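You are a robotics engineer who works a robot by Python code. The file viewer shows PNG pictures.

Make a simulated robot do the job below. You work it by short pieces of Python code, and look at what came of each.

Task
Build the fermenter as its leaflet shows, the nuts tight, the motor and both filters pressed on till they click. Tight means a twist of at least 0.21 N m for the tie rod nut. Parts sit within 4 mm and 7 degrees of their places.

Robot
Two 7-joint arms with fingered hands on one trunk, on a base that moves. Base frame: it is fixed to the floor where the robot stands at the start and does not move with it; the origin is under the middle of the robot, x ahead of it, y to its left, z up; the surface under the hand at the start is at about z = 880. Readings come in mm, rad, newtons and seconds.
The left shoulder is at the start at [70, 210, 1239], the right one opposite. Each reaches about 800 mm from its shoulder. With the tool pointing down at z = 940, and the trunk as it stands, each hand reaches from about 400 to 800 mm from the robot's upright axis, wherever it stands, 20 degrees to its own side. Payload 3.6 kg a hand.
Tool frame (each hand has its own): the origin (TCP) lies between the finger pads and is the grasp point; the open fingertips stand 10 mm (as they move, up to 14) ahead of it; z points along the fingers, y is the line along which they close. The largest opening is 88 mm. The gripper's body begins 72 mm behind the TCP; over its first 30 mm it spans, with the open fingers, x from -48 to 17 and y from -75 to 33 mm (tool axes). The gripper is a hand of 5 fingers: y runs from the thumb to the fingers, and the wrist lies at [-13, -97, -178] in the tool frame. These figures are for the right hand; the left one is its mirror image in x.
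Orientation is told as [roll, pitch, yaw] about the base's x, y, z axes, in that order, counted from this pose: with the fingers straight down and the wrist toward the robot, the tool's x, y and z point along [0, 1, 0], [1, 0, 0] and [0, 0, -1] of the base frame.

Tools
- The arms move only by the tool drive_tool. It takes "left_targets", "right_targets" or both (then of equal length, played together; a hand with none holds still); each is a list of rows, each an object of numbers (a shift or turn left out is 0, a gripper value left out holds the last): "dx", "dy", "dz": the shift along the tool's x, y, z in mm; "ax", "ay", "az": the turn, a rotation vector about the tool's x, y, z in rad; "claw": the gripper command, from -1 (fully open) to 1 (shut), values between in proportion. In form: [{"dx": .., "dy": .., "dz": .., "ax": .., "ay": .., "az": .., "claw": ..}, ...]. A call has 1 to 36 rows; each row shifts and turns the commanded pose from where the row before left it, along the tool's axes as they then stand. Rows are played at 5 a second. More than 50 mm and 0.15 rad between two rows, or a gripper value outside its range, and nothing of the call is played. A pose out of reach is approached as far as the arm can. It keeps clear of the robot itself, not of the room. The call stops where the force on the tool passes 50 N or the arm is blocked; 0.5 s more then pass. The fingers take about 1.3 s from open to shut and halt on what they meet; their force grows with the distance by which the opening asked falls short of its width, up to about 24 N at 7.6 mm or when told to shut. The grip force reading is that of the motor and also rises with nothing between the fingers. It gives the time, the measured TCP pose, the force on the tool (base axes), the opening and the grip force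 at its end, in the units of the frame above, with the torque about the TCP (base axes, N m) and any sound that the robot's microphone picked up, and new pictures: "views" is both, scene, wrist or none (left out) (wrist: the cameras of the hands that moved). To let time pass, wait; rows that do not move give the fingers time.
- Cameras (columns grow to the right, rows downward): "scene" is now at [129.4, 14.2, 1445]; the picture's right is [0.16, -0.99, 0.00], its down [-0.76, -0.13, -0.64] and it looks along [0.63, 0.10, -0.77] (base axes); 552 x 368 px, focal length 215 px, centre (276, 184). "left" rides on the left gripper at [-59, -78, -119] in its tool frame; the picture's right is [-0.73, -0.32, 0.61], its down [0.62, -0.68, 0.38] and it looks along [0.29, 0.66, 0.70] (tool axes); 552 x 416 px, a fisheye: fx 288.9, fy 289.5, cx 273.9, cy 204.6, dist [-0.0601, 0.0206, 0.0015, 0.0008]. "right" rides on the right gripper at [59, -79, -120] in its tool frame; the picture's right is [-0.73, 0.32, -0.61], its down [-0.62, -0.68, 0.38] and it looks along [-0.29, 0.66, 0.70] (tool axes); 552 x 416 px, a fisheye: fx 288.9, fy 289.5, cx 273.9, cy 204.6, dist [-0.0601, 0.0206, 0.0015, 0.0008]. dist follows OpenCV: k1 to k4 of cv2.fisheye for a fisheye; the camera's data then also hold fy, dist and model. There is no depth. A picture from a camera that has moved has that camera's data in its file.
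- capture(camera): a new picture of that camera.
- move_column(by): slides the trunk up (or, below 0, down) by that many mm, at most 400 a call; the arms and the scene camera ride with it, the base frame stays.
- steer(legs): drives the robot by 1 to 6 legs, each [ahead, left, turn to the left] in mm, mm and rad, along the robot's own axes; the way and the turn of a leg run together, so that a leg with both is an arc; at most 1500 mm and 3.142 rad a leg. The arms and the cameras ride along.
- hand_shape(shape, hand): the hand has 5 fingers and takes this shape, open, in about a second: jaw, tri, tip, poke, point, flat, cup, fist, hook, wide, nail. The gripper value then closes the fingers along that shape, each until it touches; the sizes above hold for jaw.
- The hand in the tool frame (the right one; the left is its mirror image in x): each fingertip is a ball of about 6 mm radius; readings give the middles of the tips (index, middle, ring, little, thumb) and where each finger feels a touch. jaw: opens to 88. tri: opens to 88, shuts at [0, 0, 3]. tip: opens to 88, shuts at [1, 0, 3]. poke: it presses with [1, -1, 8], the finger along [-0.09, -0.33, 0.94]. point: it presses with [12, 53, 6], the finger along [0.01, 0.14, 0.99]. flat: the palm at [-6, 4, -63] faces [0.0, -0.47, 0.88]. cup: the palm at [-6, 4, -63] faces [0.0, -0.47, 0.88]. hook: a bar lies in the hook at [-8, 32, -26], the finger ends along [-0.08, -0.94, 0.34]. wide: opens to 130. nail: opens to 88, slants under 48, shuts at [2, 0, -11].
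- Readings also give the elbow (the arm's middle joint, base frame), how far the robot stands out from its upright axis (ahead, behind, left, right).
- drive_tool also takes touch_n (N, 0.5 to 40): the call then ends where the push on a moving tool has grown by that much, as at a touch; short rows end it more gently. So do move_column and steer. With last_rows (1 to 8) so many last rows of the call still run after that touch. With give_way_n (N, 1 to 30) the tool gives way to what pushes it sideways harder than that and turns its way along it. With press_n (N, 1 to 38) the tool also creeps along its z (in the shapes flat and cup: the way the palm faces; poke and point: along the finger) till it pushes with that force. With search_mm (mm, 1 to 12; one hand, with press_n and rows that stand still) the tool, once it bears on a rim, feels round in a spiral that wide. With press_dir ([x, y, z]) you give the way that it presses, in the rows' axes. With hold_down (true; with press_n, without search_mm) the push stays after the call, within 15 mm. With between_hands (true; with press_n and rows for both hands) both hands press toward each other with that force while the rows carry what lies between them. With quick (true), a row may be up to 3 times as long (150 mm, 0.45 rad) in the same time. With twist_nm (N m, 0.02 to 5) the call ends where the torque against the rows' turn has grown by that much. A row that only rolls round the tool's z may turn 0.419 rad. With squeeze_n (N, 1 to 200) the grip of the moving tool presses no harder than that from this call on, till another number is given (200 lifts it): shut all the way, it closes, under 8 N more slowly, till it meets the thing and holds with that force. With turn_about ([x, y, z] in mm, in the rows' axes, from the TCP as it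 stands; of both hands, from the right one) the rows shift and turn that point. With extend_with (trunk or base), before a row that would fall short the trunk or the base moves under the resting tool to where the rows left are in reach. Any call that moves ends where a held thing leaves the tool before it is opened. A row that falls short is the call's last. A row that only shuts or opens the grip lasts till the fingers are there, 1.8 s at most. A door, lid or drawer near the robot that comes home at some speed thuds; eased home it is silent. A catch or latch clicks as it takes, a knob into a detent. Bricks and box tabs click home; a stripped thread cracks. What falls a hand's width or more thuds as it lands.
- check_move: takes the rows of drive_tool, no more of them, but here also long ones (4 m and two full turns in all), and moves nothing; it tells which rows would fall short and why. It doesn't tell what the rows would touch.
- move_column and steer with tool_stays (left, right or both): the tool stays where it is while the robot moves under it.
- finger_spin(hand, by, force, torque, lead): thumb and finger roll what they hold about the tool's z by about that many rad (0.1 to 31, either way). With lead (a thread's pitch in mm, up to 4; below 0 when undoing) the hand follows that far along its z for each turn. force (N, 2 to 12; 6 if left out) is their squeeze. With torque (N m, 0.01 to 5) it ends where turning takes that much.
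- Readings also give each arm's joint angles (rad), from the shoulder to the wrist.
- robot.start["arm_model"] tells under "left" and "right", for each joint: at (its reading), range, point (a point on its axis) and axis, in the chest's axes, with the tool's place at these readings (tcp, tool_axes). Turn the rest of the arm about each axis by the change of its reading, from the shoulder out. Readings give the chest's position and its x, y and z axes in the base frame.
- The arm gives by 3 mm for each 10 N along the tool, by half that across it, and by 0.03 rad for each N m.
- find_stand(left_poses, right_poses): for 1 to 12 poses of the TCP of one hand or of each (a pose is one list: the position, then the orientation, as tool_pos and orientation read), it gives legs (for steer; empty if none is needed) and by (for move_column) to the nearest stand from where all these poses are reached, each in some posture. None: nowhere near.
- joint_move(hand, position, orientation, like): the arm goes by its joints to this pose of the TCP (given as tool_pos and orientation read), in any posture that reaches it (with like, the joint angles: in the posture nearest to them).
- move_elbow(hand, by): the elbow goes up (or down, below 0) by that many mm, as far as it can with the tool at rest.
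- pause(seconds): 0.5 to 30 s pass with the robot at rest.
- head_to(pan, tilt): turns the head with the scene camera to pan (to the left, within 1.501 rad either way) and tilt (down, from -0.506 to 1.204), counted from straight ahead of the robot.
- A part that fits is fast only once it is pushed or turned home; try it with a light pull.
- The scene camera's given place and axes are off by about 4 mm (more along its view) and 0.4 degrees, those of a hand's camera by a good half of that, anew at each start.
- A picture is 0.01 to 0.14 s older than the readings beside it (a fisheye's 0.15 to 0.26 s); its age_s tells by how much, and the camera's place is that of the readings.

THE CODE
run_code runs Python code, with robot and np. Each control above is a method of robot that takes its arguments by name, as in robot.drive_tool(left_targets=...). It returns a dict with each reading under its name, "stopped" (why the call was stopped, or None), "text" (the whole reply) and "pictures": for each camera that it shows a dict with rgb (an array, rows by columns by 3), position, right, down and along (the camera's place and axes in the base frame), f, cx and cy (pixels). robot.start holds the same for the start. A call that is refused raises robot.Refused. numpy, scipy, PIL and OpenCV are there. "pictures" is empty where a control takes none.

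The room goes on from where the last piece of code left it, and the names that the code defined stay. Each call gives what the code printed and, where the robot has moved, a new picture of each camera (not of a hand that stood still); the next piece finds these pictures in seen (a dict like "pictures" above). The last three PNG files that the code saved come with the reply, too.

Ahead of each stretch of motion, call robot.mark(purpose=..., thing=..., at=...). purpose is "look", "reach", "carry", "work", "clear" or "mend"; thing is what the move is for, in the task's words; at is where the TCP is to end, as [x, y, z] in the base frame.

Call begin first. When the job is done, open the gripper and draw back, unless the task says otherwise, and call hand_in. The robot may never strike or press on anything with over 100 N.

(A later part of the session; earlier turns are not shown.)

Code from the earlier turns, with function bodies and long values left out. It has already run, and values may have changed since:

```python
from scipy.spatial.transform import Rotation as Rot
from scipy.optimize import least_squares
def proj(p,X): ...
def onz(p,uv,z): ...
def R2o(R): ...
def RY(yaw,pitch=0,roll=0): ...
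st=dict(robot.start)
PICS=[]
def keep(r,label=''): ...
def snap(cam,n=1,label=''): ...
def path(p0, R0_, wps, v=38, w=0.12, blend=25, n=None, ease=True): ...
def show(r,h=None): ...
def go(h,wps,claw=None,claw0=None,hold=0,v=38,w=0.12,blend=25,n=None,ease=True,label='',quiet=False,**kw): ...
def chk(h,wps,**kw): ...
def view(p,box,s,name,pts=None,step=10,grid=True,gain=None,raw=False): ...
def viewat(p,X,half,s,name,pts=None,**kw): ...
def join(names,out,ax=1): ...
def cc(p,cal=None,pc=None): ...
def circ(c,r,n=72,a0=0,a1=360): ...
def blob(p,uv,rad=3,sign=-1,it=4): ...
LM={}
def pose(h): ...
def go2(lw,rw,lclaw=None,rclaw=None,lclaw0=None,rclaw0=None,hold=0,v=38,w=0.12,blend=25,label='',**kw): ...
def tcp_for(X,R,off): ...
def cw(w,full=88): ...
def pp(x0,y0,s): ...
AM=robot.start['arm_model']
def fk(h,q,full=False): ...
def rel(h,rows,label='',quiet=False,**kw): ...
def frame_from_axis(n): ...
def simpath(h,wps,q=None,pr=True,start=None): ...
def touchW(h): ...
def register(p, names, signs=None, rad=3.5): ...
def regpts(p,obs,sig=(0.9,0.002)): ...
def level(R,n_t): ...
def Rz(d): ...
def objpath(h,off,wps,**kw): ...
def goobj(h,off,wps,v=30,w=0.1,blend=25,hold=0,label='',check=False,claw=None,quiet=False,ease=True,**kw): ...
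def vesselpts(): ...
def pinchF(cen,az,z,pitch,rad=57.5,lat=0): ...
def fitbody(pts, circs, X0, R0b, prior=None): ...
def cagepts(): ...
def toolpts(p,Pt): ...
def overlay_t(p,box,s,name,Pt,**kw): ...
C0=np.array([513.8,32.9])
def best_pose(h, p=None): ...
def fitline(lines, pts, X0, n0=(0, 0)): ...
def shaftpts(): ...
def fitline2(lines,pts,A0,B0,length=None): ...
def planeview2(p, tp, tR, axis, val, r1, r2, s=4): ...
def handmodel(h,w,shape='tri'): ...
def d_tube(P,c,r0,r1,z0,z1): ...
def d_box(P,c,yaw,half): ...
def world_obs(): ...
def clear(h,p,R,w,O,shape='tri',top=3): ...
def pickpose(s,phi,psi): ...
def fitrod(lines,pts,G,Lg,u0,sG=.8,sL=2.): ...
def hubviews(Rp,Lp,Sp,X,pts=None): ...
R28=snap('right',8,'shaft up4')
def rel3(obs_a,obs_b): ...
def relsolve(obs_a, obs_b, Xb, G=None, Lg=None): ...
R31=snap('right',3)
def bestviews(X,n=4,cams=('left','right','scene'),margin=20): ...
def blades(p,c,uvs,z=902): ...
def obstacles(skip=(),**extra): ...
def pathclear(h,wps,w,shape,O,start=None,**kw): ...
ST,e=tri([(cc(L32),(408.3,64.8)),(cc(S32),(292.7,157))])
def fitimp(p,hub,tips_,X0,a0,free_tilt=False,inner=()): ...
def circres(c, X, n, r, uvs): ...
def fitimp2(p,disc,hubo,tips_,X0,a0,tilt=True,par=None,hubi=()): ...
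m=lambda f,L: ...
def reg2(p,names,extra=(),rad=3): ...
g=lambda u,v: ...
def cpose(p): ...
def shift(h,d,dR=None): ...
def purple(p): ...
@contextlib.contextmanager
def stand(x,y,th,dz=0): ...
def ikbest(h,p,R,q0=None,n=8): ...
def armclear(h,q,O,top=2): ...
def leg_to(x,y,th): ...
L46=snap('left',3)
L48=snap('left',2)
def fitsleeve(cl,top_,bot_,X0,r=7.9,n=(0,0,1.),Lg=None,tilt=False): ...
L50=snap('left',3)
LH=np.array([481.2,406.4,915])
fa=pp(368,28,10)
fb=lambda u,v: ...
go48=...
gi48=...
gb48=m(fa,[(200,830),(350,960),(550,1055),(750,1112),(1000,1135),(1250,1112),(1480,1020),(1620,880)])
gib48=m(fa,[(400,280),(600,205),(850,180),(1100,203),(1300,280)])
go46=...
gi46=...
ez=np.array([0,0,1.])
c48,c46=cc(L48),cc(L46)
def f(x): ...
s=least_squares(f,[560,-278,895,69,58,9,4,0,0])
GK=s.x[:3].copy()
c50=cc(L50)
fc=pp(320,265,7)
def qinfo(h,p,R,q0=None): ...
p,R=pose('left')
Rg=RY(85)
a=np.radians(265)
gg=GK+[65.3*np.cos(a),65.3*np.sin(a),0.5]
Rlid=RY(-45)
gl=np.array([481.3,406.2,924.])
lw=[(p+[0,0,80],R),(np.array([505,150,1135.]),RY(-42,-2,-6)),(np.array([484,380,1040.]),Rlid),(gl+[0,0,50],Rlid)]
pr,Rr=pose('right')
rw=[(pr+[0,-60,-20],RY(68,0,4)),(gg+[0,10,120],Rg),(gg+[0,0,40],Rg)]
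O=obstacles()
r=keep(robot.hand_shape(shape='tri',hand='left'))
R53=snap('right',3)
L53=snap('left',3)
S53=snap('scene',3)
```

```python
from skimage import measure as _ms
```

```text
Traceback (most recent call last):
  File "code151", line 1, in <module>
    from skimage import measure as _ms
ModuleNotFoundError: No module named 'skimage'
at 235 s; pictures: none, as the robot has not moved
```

```python
from scipy.ndimage import map_coordinates
def redness(p):
    a=p['f32'] if 'f32' in p else p['rgb'].astype(np.float32); return (a[...,0]-a[...,1])/(a[...,0]+a[...,1]+20)
def ringedges(p,X,n,ro=70.5,ri=60,H=9.5,hf=4.3,srch=6,feat=None):
    c=cc(p); F=redness(p) if feat is None else feat; Fr=frame_from_axis(n); out=[]; Hh,W=F.shape
    for a in np.radians(np.arange(0,360,4)):
        e=Fr@np.array([np.cos(a),np.sin(a),0]); tg=Fr@np.array([-np.sin(a),np.cos(a),0])
        for r_,sg,dep in ((ro,1,H),(ri,-1,hf)):
            P=X+e*r_; facing=((c['position']-P)@e)*sg>0; below=(c['position']-P)@n<0
            dz=dep if facing else 0; P=P-n*dz
            u=proj(c,P)[0]; t=proj(c,P+tg)[0]-u; t/=np.linalg.norm(t); nn=np.array([t[1],-t[0]])
            if nn@(proj(c,P+e*sg)[0]-u)<0: nn=-nn
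            if not(8<u[0]<W-8 and 8<u[1]<Hh-8): continue
            s=np.arange(-srch,srch+.01,.25); v=map_coordinates(F,[u[1]+s*nn[1],u[0]+s*nn[0]],order=1)
            g=-np.gradient(v); k=g.argmax()
            if k<5 or k>len(s)-6 or v[k-5]-v[k+5]<0.15: continue
            a_=p['rgb'][int(round(u[1]+(s[k]+2.5)*nn[1])),int(round(u[0]+(s[k]+2.5)*nn[0]))].astype(float)
            w=np.clip(g[k-4:k+5],0,None); sk=(w*s[k-4:k+5]).sum()/w.sum()
            out.append((u+sk*nn,r_,dz,a_.mean()))
    return out
def fitring(ps,X,n=(0,0,1.),tilt=True,fixz=None,srch=(8,4,3),**kw):
    n=np.array(n,float); X=np.array(X,float)
    for sr in srch:
        E=[(cc(p),ringedges(p,X,n,srch=sr,**kw)) for p in ps]
        def f(x):
            nn=np.array([x[3],x[4],1]); nn/=np.linalg.norm(nn); out=[]
            for c,ed in E:
                for uv,r_,dz,_ in ed: out.append(circres(c,x[:3]-nn*dz,nn,r_,[uv])[0])
            return np.r_[out,x[3:]*(1 if tilt else 1e3),0 if fixz is None else (x[2]-fixz)*3]
        s=least_squares(f,np.r_[X,n[:2]/n[2]],loss='cauchy',f_scale=.5); X=s.x[:3]; n=np.array([s.x[3],s.x[4],1]); n/=np.linalg.norm(n)
    print('ring',X.round(1),'tilt',np.degrees(n[:2]).round(1),'n',[len(e) for c,e in E],'mad',np.median(abs(s.fun)).round(2)); return X,n
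Xg,_=fitring([R53],GK,tilt=False); Xg2,_=fitring([R53],GK,tilt=False,fixz=896)
view(R53,(160,115,350,315),5,'a.png',np.vstack([circ(Xg,70.5,60),circ(Xg,60,60)])); print(cpose(R53)[0],pose('right')[0])
```

```text
ring [ 553.7 -276.9  898.8] tilt [ 0. -0.] n [127] mad 0.3
ring [ 553.7 -276.9  898.8] tilt [ 0. -0.] n [127] mad 0.3
[ 543.84 -343.5   940.92] [ 544.2 -343.5  938. ]
at 235 s; pictures: a.png
```

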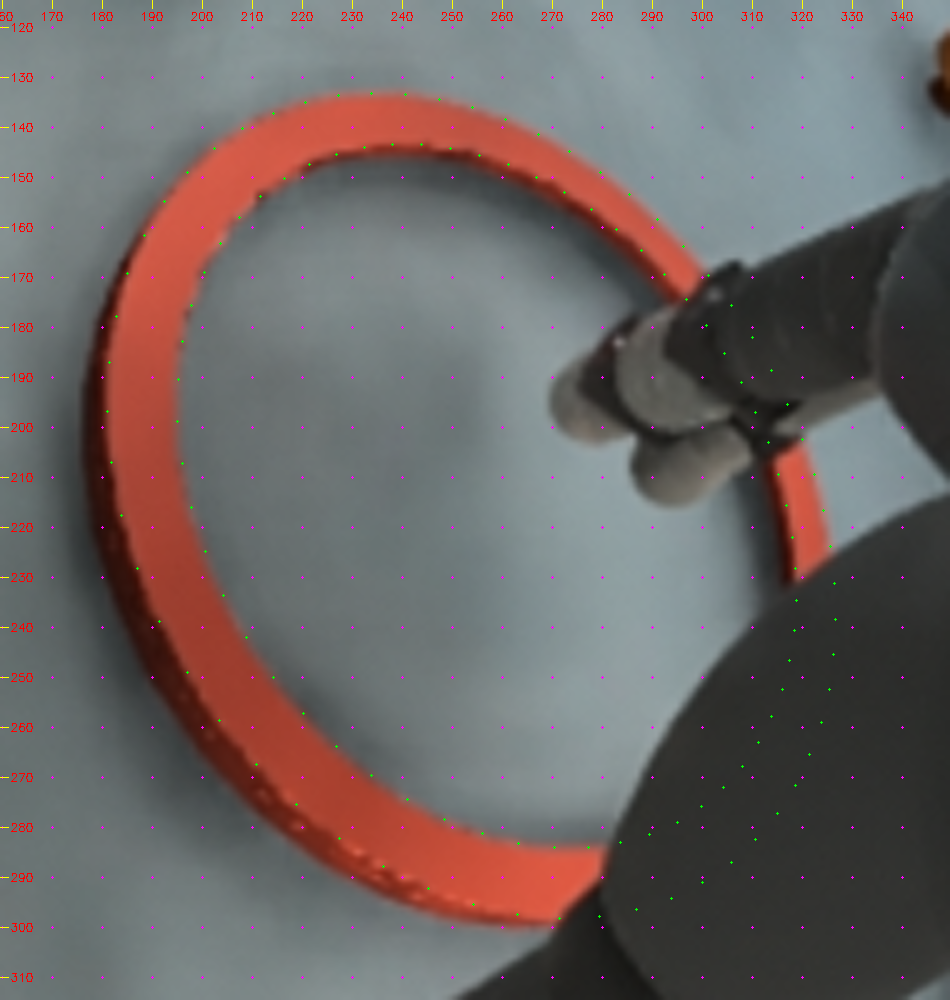

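```python
pr,Rr=cpose(R53); a=np.radians(264.7); G_=np.array([554.0+65.3*np.cos(a),-276.4+65.3*np.sin(a),0]); d=G_-pr; d[2]=0; print(d)
robot.mark(purpose='reach',thing='gasket',at=[548,-341,897])
r=go('right',[shift('right',d+[0,0,-22]),shift('right',d+[0,0,-29])],claw=cw(25),claw0=cw(60),v=10,blend=5)
r=go('right',[shift('right',[0,0,-16])],v=3,touch_n=2,ease=False); print(r['right_fingertips'],r.get('right_touch'))
R54=snap('right',2); view(R54,(216,205,326,315),8,'a.png')
```

```text
[4.12 2.08 0.  ]
right pos [547.4, -340.8, 909.0] ori [ 0.1  0.1 84.7] F [-0.6, 0.3, 0.1] T [0.03, -0.03, -0.01] w 26.0 gf 0.1
t 237.2 stopped: None ["right joints allow a turn about the tool's z of: [0.873, -0.698]"]
right pos [548.4, -339.5, 897.6] ori [ 0.2  0.1 84.7] F [-0.6, 0.2, -0.1] T [0.0, 0.02, 0.01] w 27.2 gf 0.2
t 239.2 stopped: stopped in row 6 (right hand): the force on the tool changed by as much as was asked; the commanded pose now lies on the row's line, as far along as the tool got ["right joints allow a turn about the tool's z of: [0.873, -0.524]", "stopped in row 6 (right hand): the force on the tool changed by as much as was asked; the commanded pose now lies on the row's line, as far along as the tool got"]
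[[8.0, 18.1, 2.8], [-7.1, 19.7, 3.3], [-21.2, -5.7, -45.4], [-30.7, -7.3, -52.5], [0.5, -20.2, 1.1]] None
at 240 s; pictures: scene, right, a.png
```

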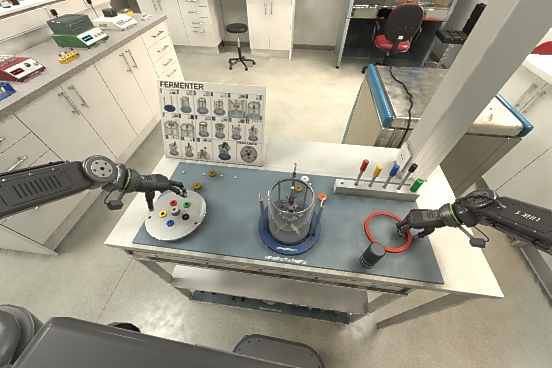

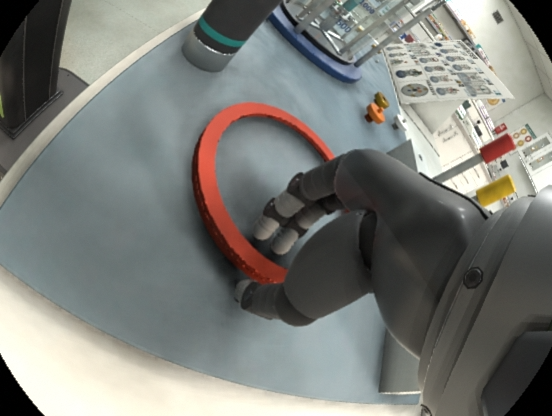

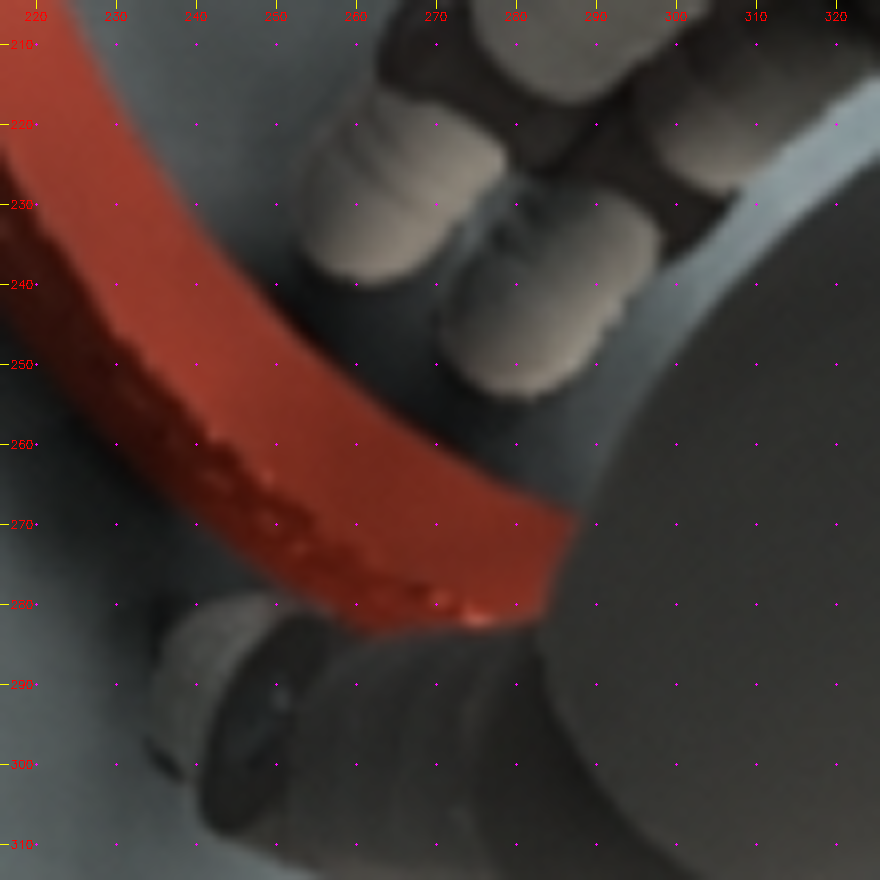

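```python
r=rel('right',[dict(claw=1)],squeeze_n=12); print(r['right_fingertips'],r.get('right_touch'))
R55=snap('right',2)
if 4<r['right_grip_width']<14:
    robot.mark(purpose='carry',thing='gasket',at=[534,-29,1068])
    r=go('right',[shift('right',[0,0,30])],v=8); print(r['right_fingertips'],r.get('right_touch'))
R56=snap('right',2); S56=snap('scene',2)
view(R55,(176,90,346,315),4,'a1.png'); view(R56,(176,90,346,315),4,'a2.png'); join(['a1.png','a2.png'],'a.png')
```

```text
right pos [548.5, -339.2, 897.8] ori [ 0.1  0.2 84.7] F [0.0, -1.2, 1.5] T [-0.01, 0.02, 0.03] w 6.4 gf 12.3
t 243.6 stopped: None ["right joints allow a turn about the tool's z of: [0.873, -0.524]"]
[[6.9, 6.4, 3.3], [-8.0, 5.3, 2.3], [-21.1, -6.0, -49.1], [-30.0, -7.2, -54.0], [-0.1, -11.0, 2.2]] [[7.5, 2.2, 2.7], [-6.9, 0.7, 1.8], None, None, [-0.8, -6.8, 3.2]]
right pos [548.8, -340.0, 926.7] ori [ 0.1  0.2 84.7] F [-0.7, 0.1, -0.7] T [0.01, 0.0, 0.0] w 4.9 gf 12.0
t 246.1 stopped: None ["right joints allow a turn about the tool's z of: [0.873, -0.698]"]
[[6.9, 6.4, 3.3], [-8.9, 4.7, 2.6], [-20.3, -4.5, -55.4], [-30.9, -4.9, -59.2], [0.1, -10.4, 1.9]] [[6.8, 1.6, 2.6], [-8.2, 1.1, 3.8], None, None, [0.3, -6.3, 2.6]]
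at 248 s; pictures: scene, right, a.png
```

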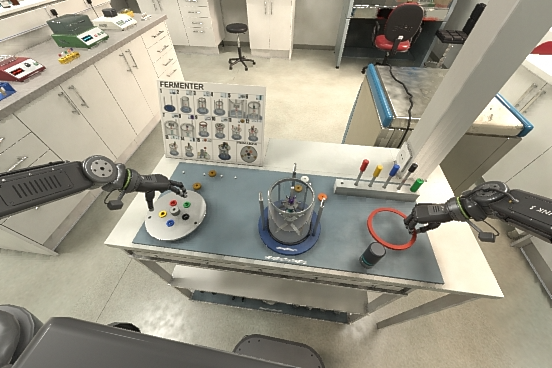

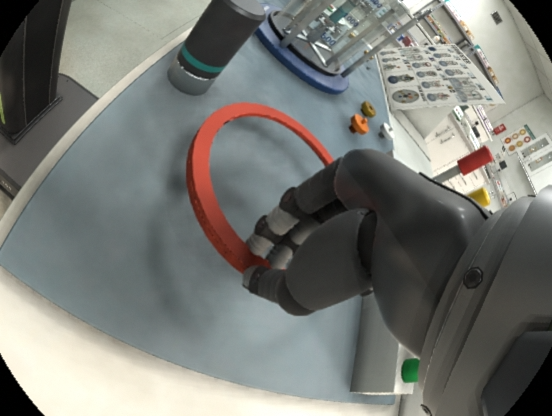

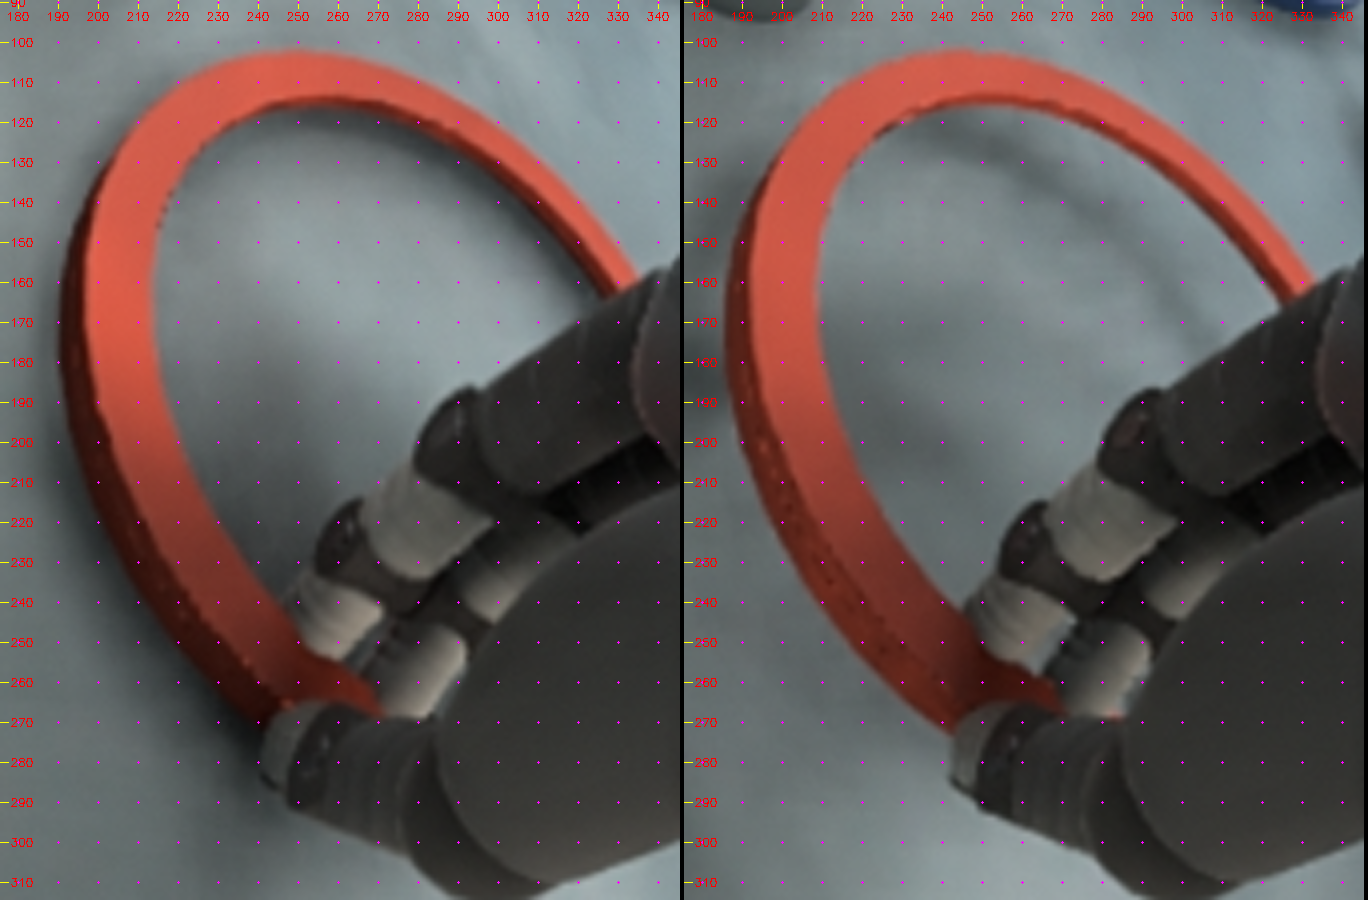

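```python
pr5,Rr5=cpose(R55); X5,n5=fitring([R55],pr5+Rr5@[0,62,1],tilt=False); print(Rr5.T@(X5-pr5))
pr,Rr=cpose(R56); Xg,ng=fitring([R56],pr+Rr@(Rr5.T@(X5-pr5))); GC_t=Rr.T@(Xg-pr); GN_t=Rr.T@ng; print(GC_t,GN_t)
Rg2=Rz(23)@level(Rr,GN_t); print(np.degrees(R2o(Rg2)))
off=np.array([0.4,0.8,-2.0])
pf=tcp_for(np.r_[C0,1090],Rg2,GC_t)+off; print(pf)
p,R=pose('right')
wps=[(p+[0,10,70],R),(np.array([545,-230,1125.]),Rz(10)@R),(pf+[0,-10,40],Rg2),(pf,Rg2)]
O=obstacles(); pathclear('right',wps,10,'tri',O); simpath('right',wps)
# ring clearance along the way
best=1e9
for pp_,RR in path(p,R,wps,v=8,w=.04,blend=20):
    P=pp_+(GC_t+np.vstack([circ([0,0,0],70.5,60),circ([0,0,9.5],70.5,60)]))@RR.T
    dd=min((float(f(P).min()),k) for k,f in O.items() if k not in('mat',))
    if dd[0]<best: best=dd[0]; bb=(dd,pp_.round())
print(bb)
```

```text
ring [ 552.9 -277.2  898.4] tilt [ 0. -0.] n [101] mad 0.27
[ 1.11 62.81  1.12]
ring [ 550.7 -277.9  925.3] tilt [-0.4 -0.1] n [105] mad 0.33
[ 3.63 64.29  4.18] [ 0.01 -0.   -1.  ]
[  0.43   0.2  107.89]
[ 537.42  -26.35 1092.38]
   glass (22.1, 60, [537, -26, 1092], [-7, 11, 3])
   ring (24.8, 60, [537, -26, 1092], [-7, 11, 3])
   shaft (31.3, 60, [537, -26, 1092], [-7, 26, -14])
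   mat (36.4, 0, [549, -339, 931], [-7, 11, 3])
   rod right top (36.7, 58, [537, -28, 1100], [7, 11, 3])
[ 549. -330.  997.] [ 1.59  1.07 -2.05  1.33 -0.72  1.01  1.56] 0.0 0.0 elbow [ 290. -466. 1298.] cam [ 483. -402. 1116.]
[ 545. -230. 1125.] [ 1.87  0.98 -2.01  1.56 -0.78  1.15  1.84] 0.0 0.0 elbow [ 306. -450. 1352.] cam [ 493. -313. 1245.]
[ 537.  -36. 1132.] [ 1.82  0.53 -1.93  1.51 -0.74  1.03  1.97] 0.0 0.0 elbow [ 389. -338. 1367.] cam [ 506. -128. 1253.]
[ 537.  -26. 1092.] [ 1.75  0.49 -1.96  1.5  -0.76  0.96  1.95] 0.0 0.0 elbow [ 397. -329. 1347.] cam [ 506. -118. 1213.]
((5.870662772227879, 'rod right top'), array([ 537.,  -30., 1108.]))
at 248 s; pictures: none, as the robot has not moved
```

```python
pf=pf+[0,0,-3]
wps=[(p+[0,10,70],R),(np.array([545,-230,1128.]),Rz(10)@R),(pf+[0,-2,46],Rg2),(pf,Rg2)]
r=go('right',wps,v=30,blend=16,hold=1)
R57=snap('right',3); S57=snap('scene',3)
pr,Rr=cpose(R57)
view(R57,(130,60,400,340),4,'a1.png',np.vstack([circ(np.r_[C0,1062],64.5,60),[LM[k] for k in('rod left top','rod right top','rod far top','shaft')]])); viewat(S57,np.r_[C0,1070],45,12,'a2.png',circ(np.r_[C0,1062],64.5,60)); join(['a1.png','a2.png'],'a.png')
```

```text
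right pos [534.5, -25.5, 1091.2] ori [  0.   -0.2 108.1] F [-0.3, 0.8, -0.1] T [0.01, -0.02, 0.0] w 5.0 gf 11.5
t 254.7 stopped: None ["right joints allow a turn about the tool's z of: [0.698, -0.698]"]
at 257 s; pictures: scene, right
```

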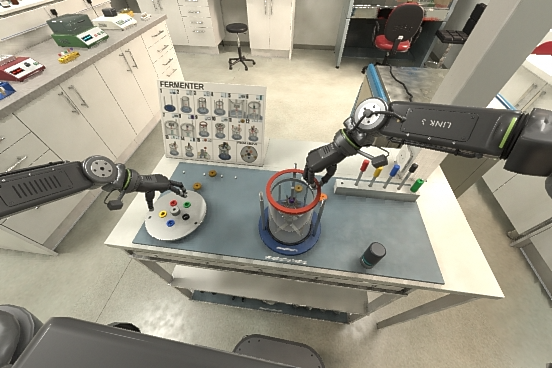

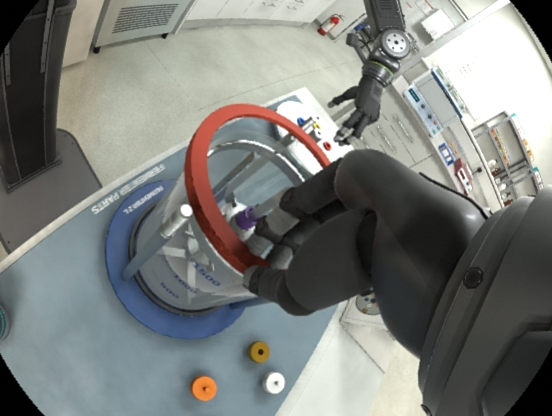

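View /workdir/runs/start0/a.png

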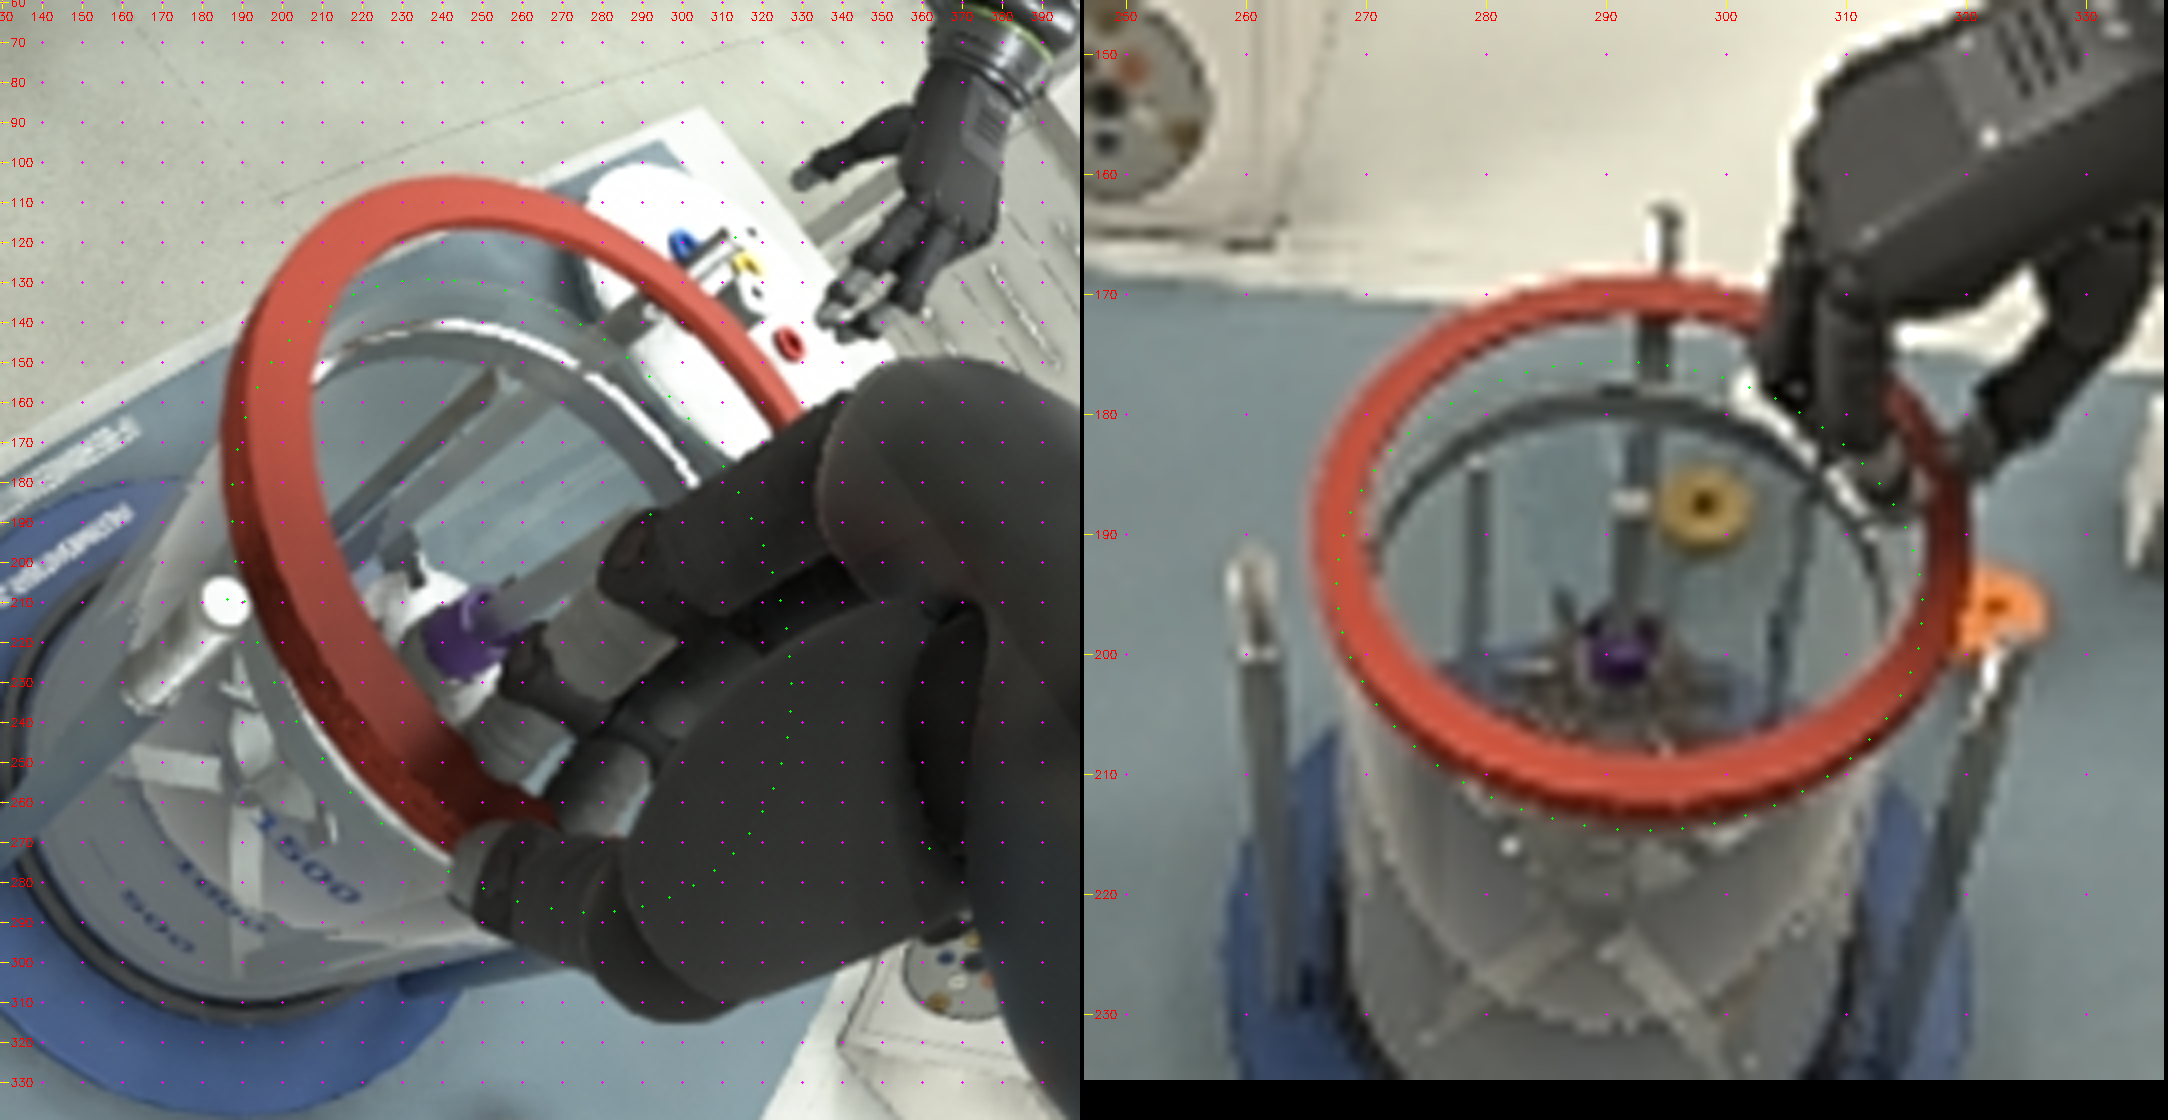

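```python
reg2(R57,['nut1'],[('rod right top',(185.6,209.6)),('rod left top',(311.5,118.5)),('orange',blob(R57,proj(cc(R57),LM['orange'])[0],3)),('white',blob(R57,proj(cc(R57),LM['white'])[0],3))])
reg2(S57,['nut1','nut2','nut3'],[('rod far top',(295,163.3)),('rod left top',(260.4,192.4))],rad=2.2)
pr,Rr=cpose(R57)
Xg,ng=fitring([R57],pr+Rr@GC_t,srch=(4,3)); print(Rr.T@(Xg-pr))
Xg,ng=fitring([R57,S57],Xg,ng,srch=(3,2.5)); print(Rr.T@(Xg-pr),'offset to axis',C0-Xg[:2])
Xs,ns_=fitring([S57],Xg,ng,srch=(2.5,2.5),tilt=False)
view(R57,(150,90,350,300),4,'a.png',np.vstack([circ(np.r_[C0,1062],64.5,90),circ(np.r_[C0,1062],61.3,90)]),gain=1.3)
```

```text
reg right [-0.12  0.02  0.14] [ 0.07  0.34 -0.13] res [-0.7 -0.2 -0.9 -0.1  0.5  0.7  1.   0.2  0.8 -0.5]
reg scene [ 0.19 -0.07 -0.12] [-0.01 -0.03  0.01] res [-0.1  0.  -0.1  0.  -0.2  0.1  0.4  0.2  0.1 -0.3]
ring [ 510.8   35.  1085.5] tilt [-0.8 -0.4] n [104] mad 0.49
[ 4.1  66.33  7.38]
ring [ 511.9   31.6 1088.4] tilt [0.4 1.3] n [96, 162] mad 0.39
[ 4.04 62.79  4.49] offset to axis [1.86 1.25]
ring [ 513.5   31.3 1085.8] tilt [-0.   0.9] n [161] mad 0.24
at 257 s; pictures: a.png
```

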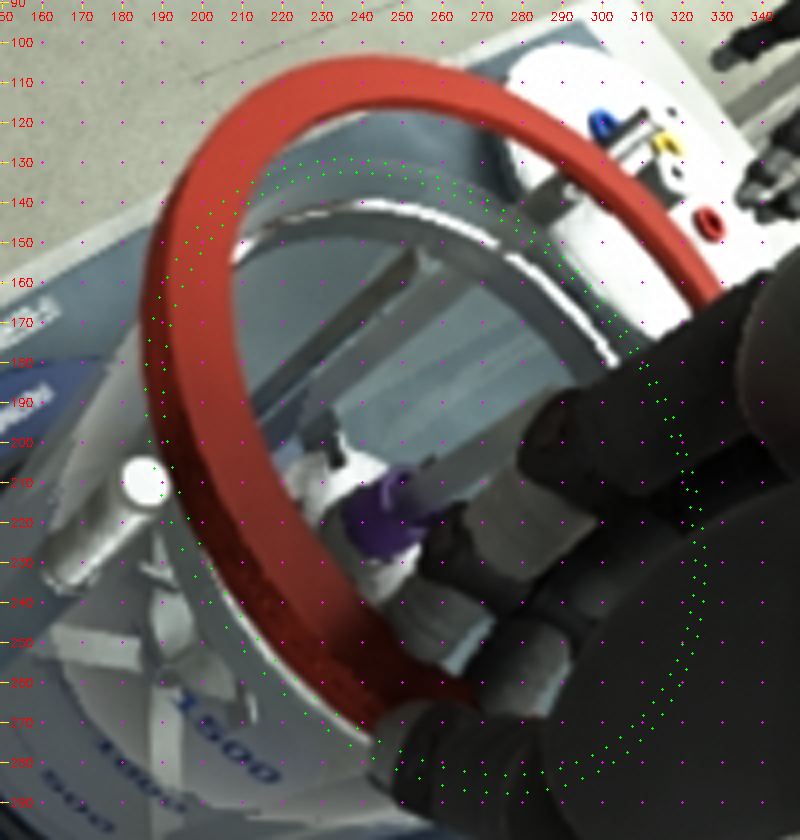

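```python
p,R=pose('right'); dR=Rot.from_rotvec(np.radians([0.9,0,0])).as_matrix()
p1=p+[1.8,1.2,-8]; p2=p1+[0,0,-19]
robot.mark(purpose='carry',thing='gasket',at=p2.tolist())
r=go('right',[(p1,dR@R),(p2,dR@R)],v=4,blend=2,touch_n=2.5,ease=False); print(r.get('right_touch'))
R58=snap('right',2); S58=snap('scene',2)
reg2(R58,['nut1'],[('rod right top',blob(R58,proj(cc(R58),LM['rod right top'])[0],7,1)),('orange',blob(R58,proj(cc(R58),LM['orange'])[0],3)),('white',blob(R58,proj(cc(R58),LM['white'])[0],3))])
reg2(S58,['nut1','nut2','nut3'],[],rad=2.2)
pr,Rr=cpose(R58); Xg,ng=fitring([R58,S58],pr+Rr@[4,63,4.4],srch=(4,3,2.5))
view(R58,(150,90,350,300),4,'a1.png',np.vstack([circ(np.r_[C0,1066],70.5,90),[LM['rod right top']]]),gain=1.0); viewat(S58,np.r_[C0,1070],35,12,'a2.png',circ(np.r_[C0,1066],70.5,60)); join(['a1.png','a2.png'],'a.png')
```

```text
right pos [537.9, -24.3, 1067.2] ori [  0.   -0.5 108.1] F [-0.5, 0.9, 0.3] T [0.02, -0.01, -0.01] w 5.4 gf 12.3
t 259.6 stopped: stopped in row 7 (right hand): the force on the tool changed by as much as was asked; the commanded pose now lies on the row's line, as far along as the tool got ["right joints allow a turn about the tool's z of: [0.698, -0.698]", "stopped in row 7 (right hand): the force on the tool changed by as much as was asked; the commanded pose now lies on the row's line, as far along as the tool got"]
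[[7.0, 2.0, 2.8], [-7.8, 1.9, 2.8], None, None, [-0.2, -7.7, 1.9]]
reg right [ 0.62 -0.15  0.83] [ 0.17  0.09 -0.62] res [-0.9  0.1 -0.1  0.   0.7 -0.   0.4 -0.4]
reg scene [-0.12  0.03 -0.03] [-0.01 -0.04 -0.01] res [-0.  -0.  -0.  -0.  -0.   0.1]
ring [ 513.3   31.9 1070.5] tilt [ 0.5 -3.3] n [77, 161] mad 0.28
at 261 s; pictures: scene, right, a.png
```

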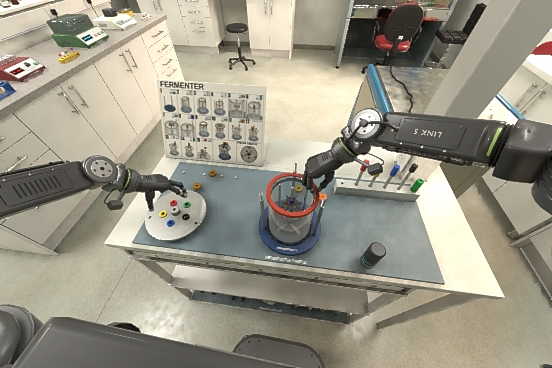

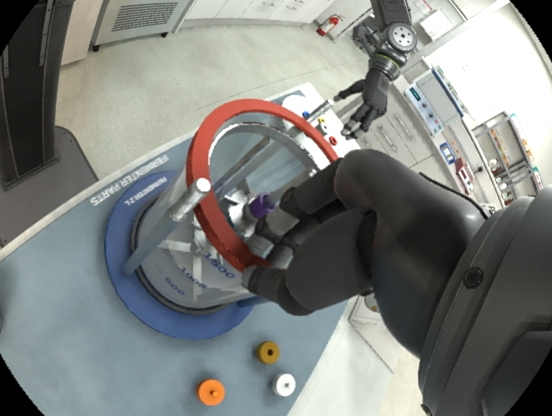

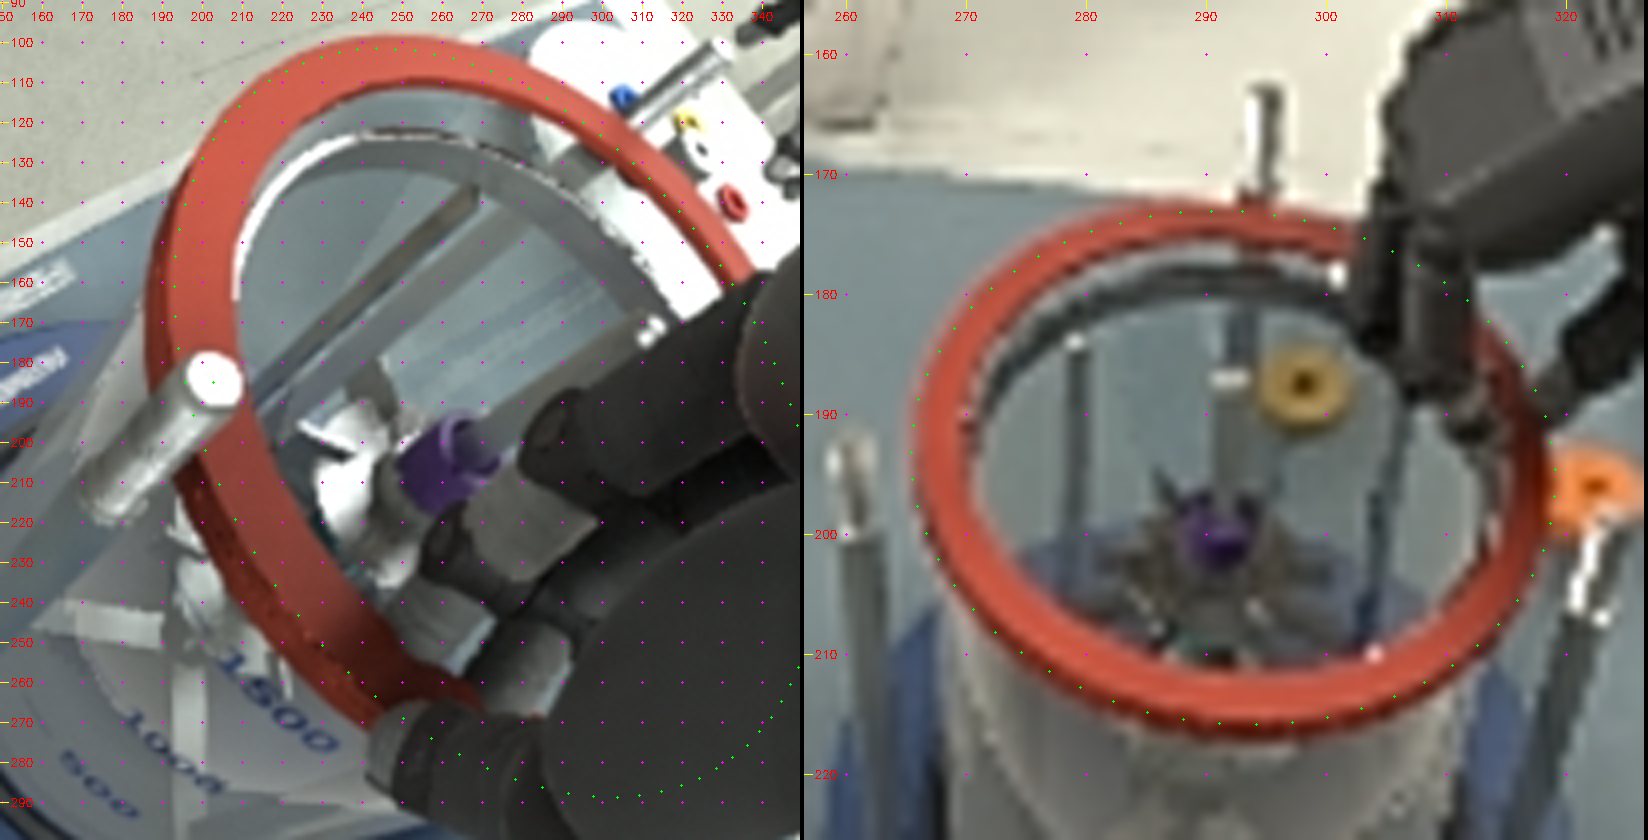

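```python
r=rel('right',[dict(dy=0.9,dz=-0.3),dict(dy=0.9),dict(dy=0.8,ax=-0.012),dict(ax=-0.012,dz=0.3),dict(dx=0.)],touch_n=3); print(r.get('right_touch'))
R59=snap('right',2); S59=snap('scene',2)
reg2(R59,['nut1'],[('rod right top',blob(R59,proj(cc(R59),LM['rod right top'])[0],7,1)),('orange',blob(R59,proj(cc(R59),LM['orange'])[0],3)),('white',blob(R59,proj(cc(R59),LM['white'])[0],3))])
reg2(S59,['nut1','nut2','nut3'],[],rad=2.2)
Xg,ng=fitring([R59,S59],Xg,ng,srch=(4,3,2.5))
view(R59,(150,90,350,300),4,'a1.png',np.vstack([circ(np.r_[C0,1066],70.5,90),[LM['rod right top']]]),gain=1.0); viewat(S59,np.r_[C0,1070],35,12,'a2.png',circ(np.r_[C0,1066],70.5,60)); join(['a1.png','a2.png'],'a.png')
```

```text
right pos [536.1, -22.6, 1066.2] ori [  0.   -1.9 107.8] F [0.1, -1.4, 1.1] T [-0.02, -0.01, -0.09] w 3.7 gf 11.6
t 264.6 stopped: None ["right joints allow a turn about the tool's z of: [0.698, -0.698]"]
[[7.8, 3.3, 2.3], [-7.1, 1.3, 3.7], None, None, [-0.2, -7.2, 3.1]]
reg right [ 0.09 -1.05  0.38] [ 0.16  0.09 -0.56] res [-0.7  0.1 -0.1 -0.   0.8 -0.1  0.5 -0.2]
reg scene [-0.09  0.05 -0.09] [-0.01 -0.04 -0.  ] res [ 0.1  0.  -0.1 -0.  -0.1  0. ]
ring [ 513.8   34.6 1067.2] tilt [ 1.  -1.2] n [86, 159] mad 0.32
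at 266 s; pictures: scene, a.png
```

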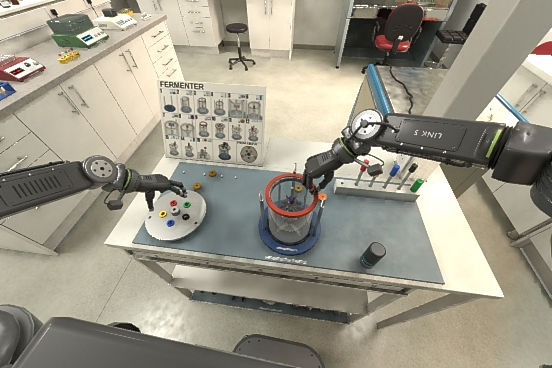

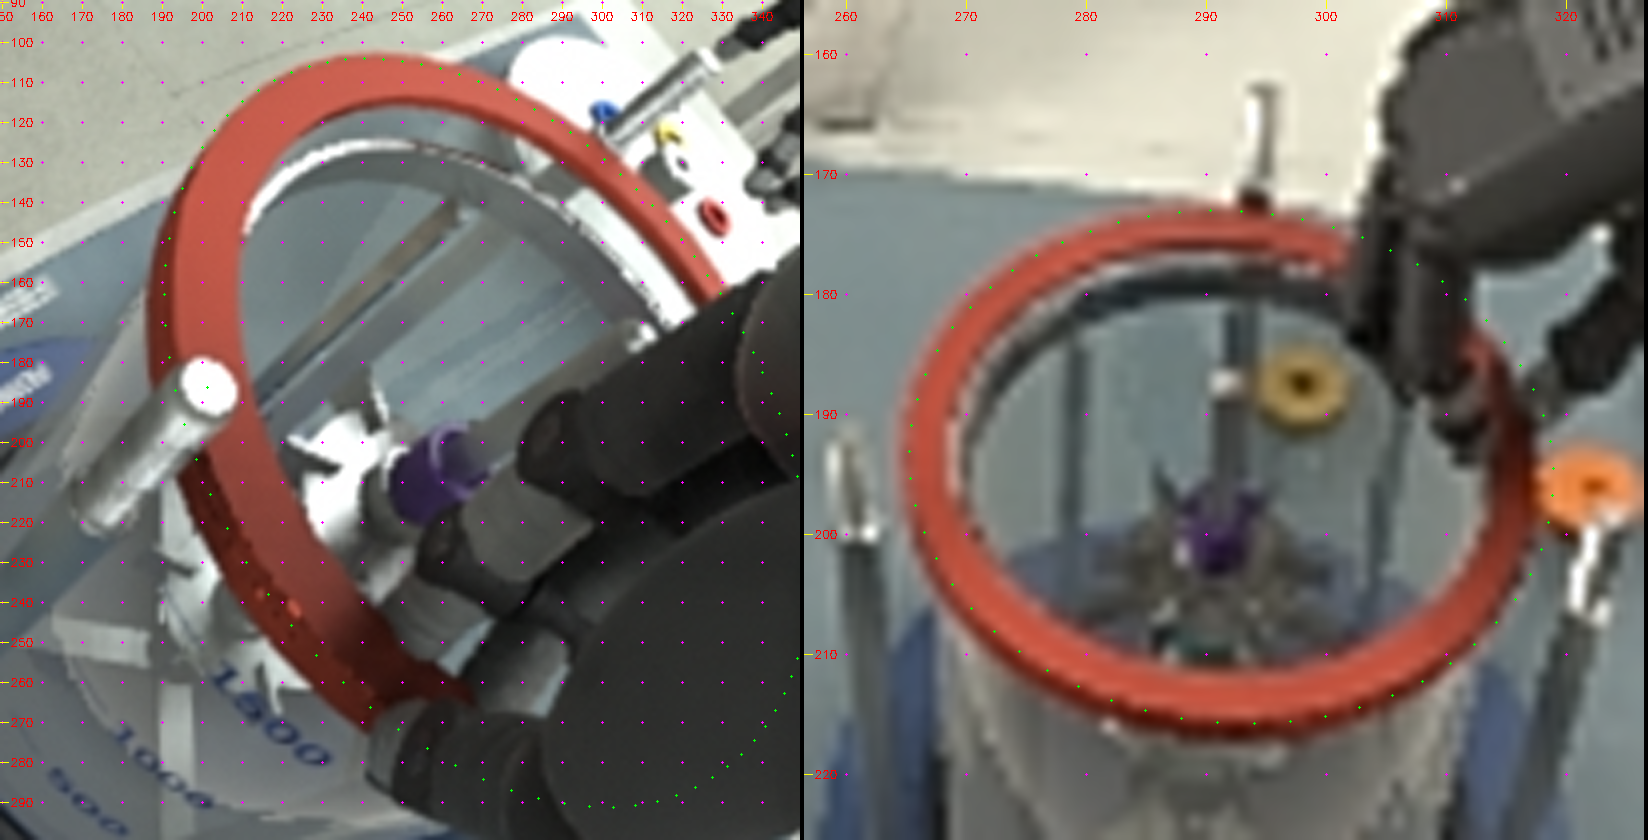

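```python
EXTRA={'gasket':lambda P:d_tube(P,C0,60,70.5,1056,1067)}
_ob=obstacles
def obstacles(skip=(),**e):
    O=_ob(skip,**{**EXTRA,**e})
    for k in skip: O.pop(k,None)
    return O
O=obstacles(); p,R=pose('right')
for yaw in (70,78,86):
    Rn=RY(yaw); gn=np.array([665.5,22.4,903.]); q,s_=qinfo('right',gn,Rn); print(yaw,s_,clear('right',gn,Rn,40,obstacles(['nut1']),'tip',4),armclear('right',q,O))
Rn=RY(78)
wps=[(p+[0,0,45],R),(np.array([630,-45,1105.]),RY(92)),(np.array([668,10,1030.]),Rn),(gn+[0,0,45],Rn)]
pathclear('right',wps,24,'tri',O,blend=16); simpath('right',wps); chk('right',wps+[(gn,Rn)])
```

```text
70 [ 1.26  0.01 -1.96  0.5  -0.73  0.69  2.03] err 0.0 margin 0.41 j2 [(8.4, 'glass', [66, -85, -130]), (9.0, 'mat', [0, -26, 2]), (12.8, 'gasket', [66, -85, -130]), (16.3, 'baffle319', [66, -85, -130])] [(40.5, 'gasket'), (41.3, 'rod right top')]
78 [ 1.19 -0.12 -1.71  0.19 -0.87  0.91  1.78] err 2.6 margin 0.16 j4 [(9.0, 'mat', [0, -26, 2]), (19.7, 'white', [-23, 14, -33]), (23.4, 'glass', [66, -85, -130]), (24.2, 'gasket', [66, -85, -130])] [(25.8, 'rod right top'), (35.9, 'gasket')]
86 [ 1.14 -0.12 -1.2   0.19 -1.38  1.02  1.68] err 9.2 margin 0.16 j4 [(9.0, 'mat', [0, -26, 2]), (20.7, 'white', [-22, 0, -36]), (36.9, 'orange', [2, -33, -12]), (37.4, 'gasket', [66, -85, -130])] [(28.4, 'rod right top'), (38.7, 'gasket')]
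   gasket (1.2, 0, [536, -23, 1070], [0, -18, 2])
   glass (8.0, 0, [536, -23, 1070], [0, -18, 2])
   ring (11.0, 0, [536, -23, 1070], [-7, 18, 2])
   shaft (14.1, 0, [536, -23, 1070], [-7, 38, -28])
   nut1 (35.2, 42, [666, 22, 948], [0, -18, 2])
[ 536.  -23. 1111.] [ 1.76  0.51 -1.93  1.51 -0.74  0.98  1.95] 0.0 0.0 elbow [ 394. -333. 1352.] cam [ 505. -119. 1228.]
[ 630.  -45. 1105.] [ 1.71  0.4  -1.94  1.12 -0.71  1.01  1.99] 0.0 0.0 elbow [ 408. -301. 1340.] cam [ 574. -126. 1224.]
[ 668.   10. 1030.] [ 1.55  0.18 -1.99  0.84 -0.73  0.82  2.13] 0.0 0.0 elbow [ 421. -234. 1292.] cam [ 594.  -55. 1150.]
[666.  22. 948.] [ 1.35  0.04 -1.95  0.58 -0.71  0.81  1.97] 0.0 0.0 elbow [ 412. -193. 1232.] cam [ 591.  -42. 1068.]
right hand would fall short: row 12 (row 12: the arm is stretched; short by 11.0 mm and 0.0 rad; the last pose is in reach with the trunk moved by -50.0 mm; with extend_with the robot looks for a place from which the rows are in reach)
right fingertips at the last pose, as now bent (base frame): [[660.0, 31.0, 900.0], [672.0, 27.0, 900.0], [685.0, 15.0, 958.0], [695.0, 12.0, 962.0], [663.0, 14.0, 901.0]]
at 268 s; pictures: scene
```

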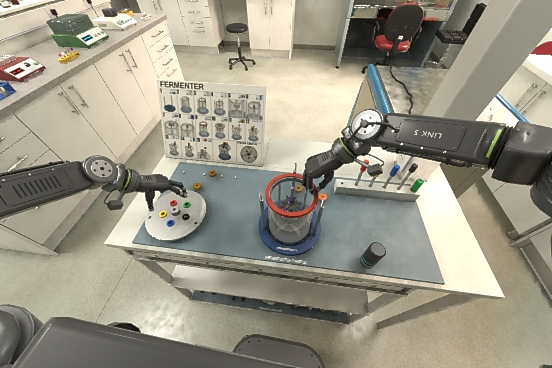

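```python
On=obstacles(['nut1','mat']); bx,by,bh=st['robot x, y, heading']
for dz in (0,-40):
  with stand(bx,by,np.degrees(bh),dz):
    for yaw,pit,rol in [(72,0,0),(75,0,0),(72,-4,0),(75,-4,-3),(78,0,0),(78,-4,-3),(84,0,-4)]:
        Rn=RY(yaw,pit,rol); q0=np.array([1.35,0.14,-1.95,0.68,-0.71,0.81,1.97]); q,s_=qinfo('right',gn,Rn,q0); J=fk('right',q,True)[2]
        print(dz,(yaw,pit,rol),'reach',np.linalg.norm(J[5]-J[1]).round(),'j4',q[3].round(2),[c[:2] for c in clear('right',gn,Rn,40,On,'tip',2)],armclear('right',q,On,1))
ns=[]
for i,(d_,k,cam,*_) in enumerate(bestviews([665.5,22.4,896],4)):
    viewat(PICS[k],[665.5,22.4,896],20,11,f'a{i}.png'); ns.append(f'a{i}.png')
join(ns,'a.png'); ns=[]
for i,q_ in enumerate([R53,R56,R54,L53]):
    viewat(q_,[665.5,22.4,896],16,14,f'a{i}.png'); ns.append(f'a{i}.png')
join(ns,'b.png')
```

```text
0 (72, 0, 0) reach 597.0 j4 0.43 [(12.2, 'glass'), (15.4, 'gasket')] [(38.0, 'rod right top')]
0 (75, 0, 0) reach 601.0 j4 0.19 [(17.8, 'glass'), (18.8, 'white')] [(24.4, 'rod right top')]
0 (72, -4, 0) reach 594.0 j4 0.5 [(16.9, 'glass'), (18.1, 'white')] [(46.0, 'rod right top')]
0 (75, -4, -3) reach 591.0 j4 0.56 [(17.6, 'glass'), (20.5, 'white')] [(45.5, 'gasket')]
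0 (78, 0, 0) reach 601.0 j4 0.19 [(19.7, 'white'), (23.4, 'glass')] [(25.5, 'rod right top')]
0 (78, -4, -3) reach 596.0 j4 0.46 [(21.1, 'white'), (23.8, 'glass')] [(44.0, 'rod right top')]
0 (84, 0, -4) reach 601.0 j4 0.19 [(22.8, 'white'), (28.3, 'glass')] [(24.8, 'rod right top')]
-40 (72, 0, 0) reach 583.0 j4 0.69 [(12.2, 'glass'), (15.4, 'gasket')] [(45.8, 'gasket')]
-40 (75, 0, 0) reach 587.0 j4 0.62 [(17.8, 'glass'), (18.8, 'white')] [(47.2, 'gasket')]
-40 (72, -4, 0) reach 579.0 j4 0.74 [(16.9, 'glass'), (18.1, 'white')] [(50.1, 'red')]
-40 (75, -4, -3) reach 576.0 j4 0.77 [(17.6, 'glass'), (20.5, 'white')] [(49.2, 'gasket')]
-40 (78, 0, 0) reach 592.0 j4 0.54 [(19.7, 'white'), (23.4, 'glass')] [(46.8, 'rod right top')]
-40 (78, -4, -3) reach 581.0 j4 0.71 [(21.1, 'white'), (23.8, 'glass')] [(49.4, 'red')]
-40 (84, 0, -4) reach 590.0 j4 0.58 [(22.8, 'white'), (28.3, 'glass')] [(47.0, 'gasket')]
at 268 s; pictures: a.png, b.png
```

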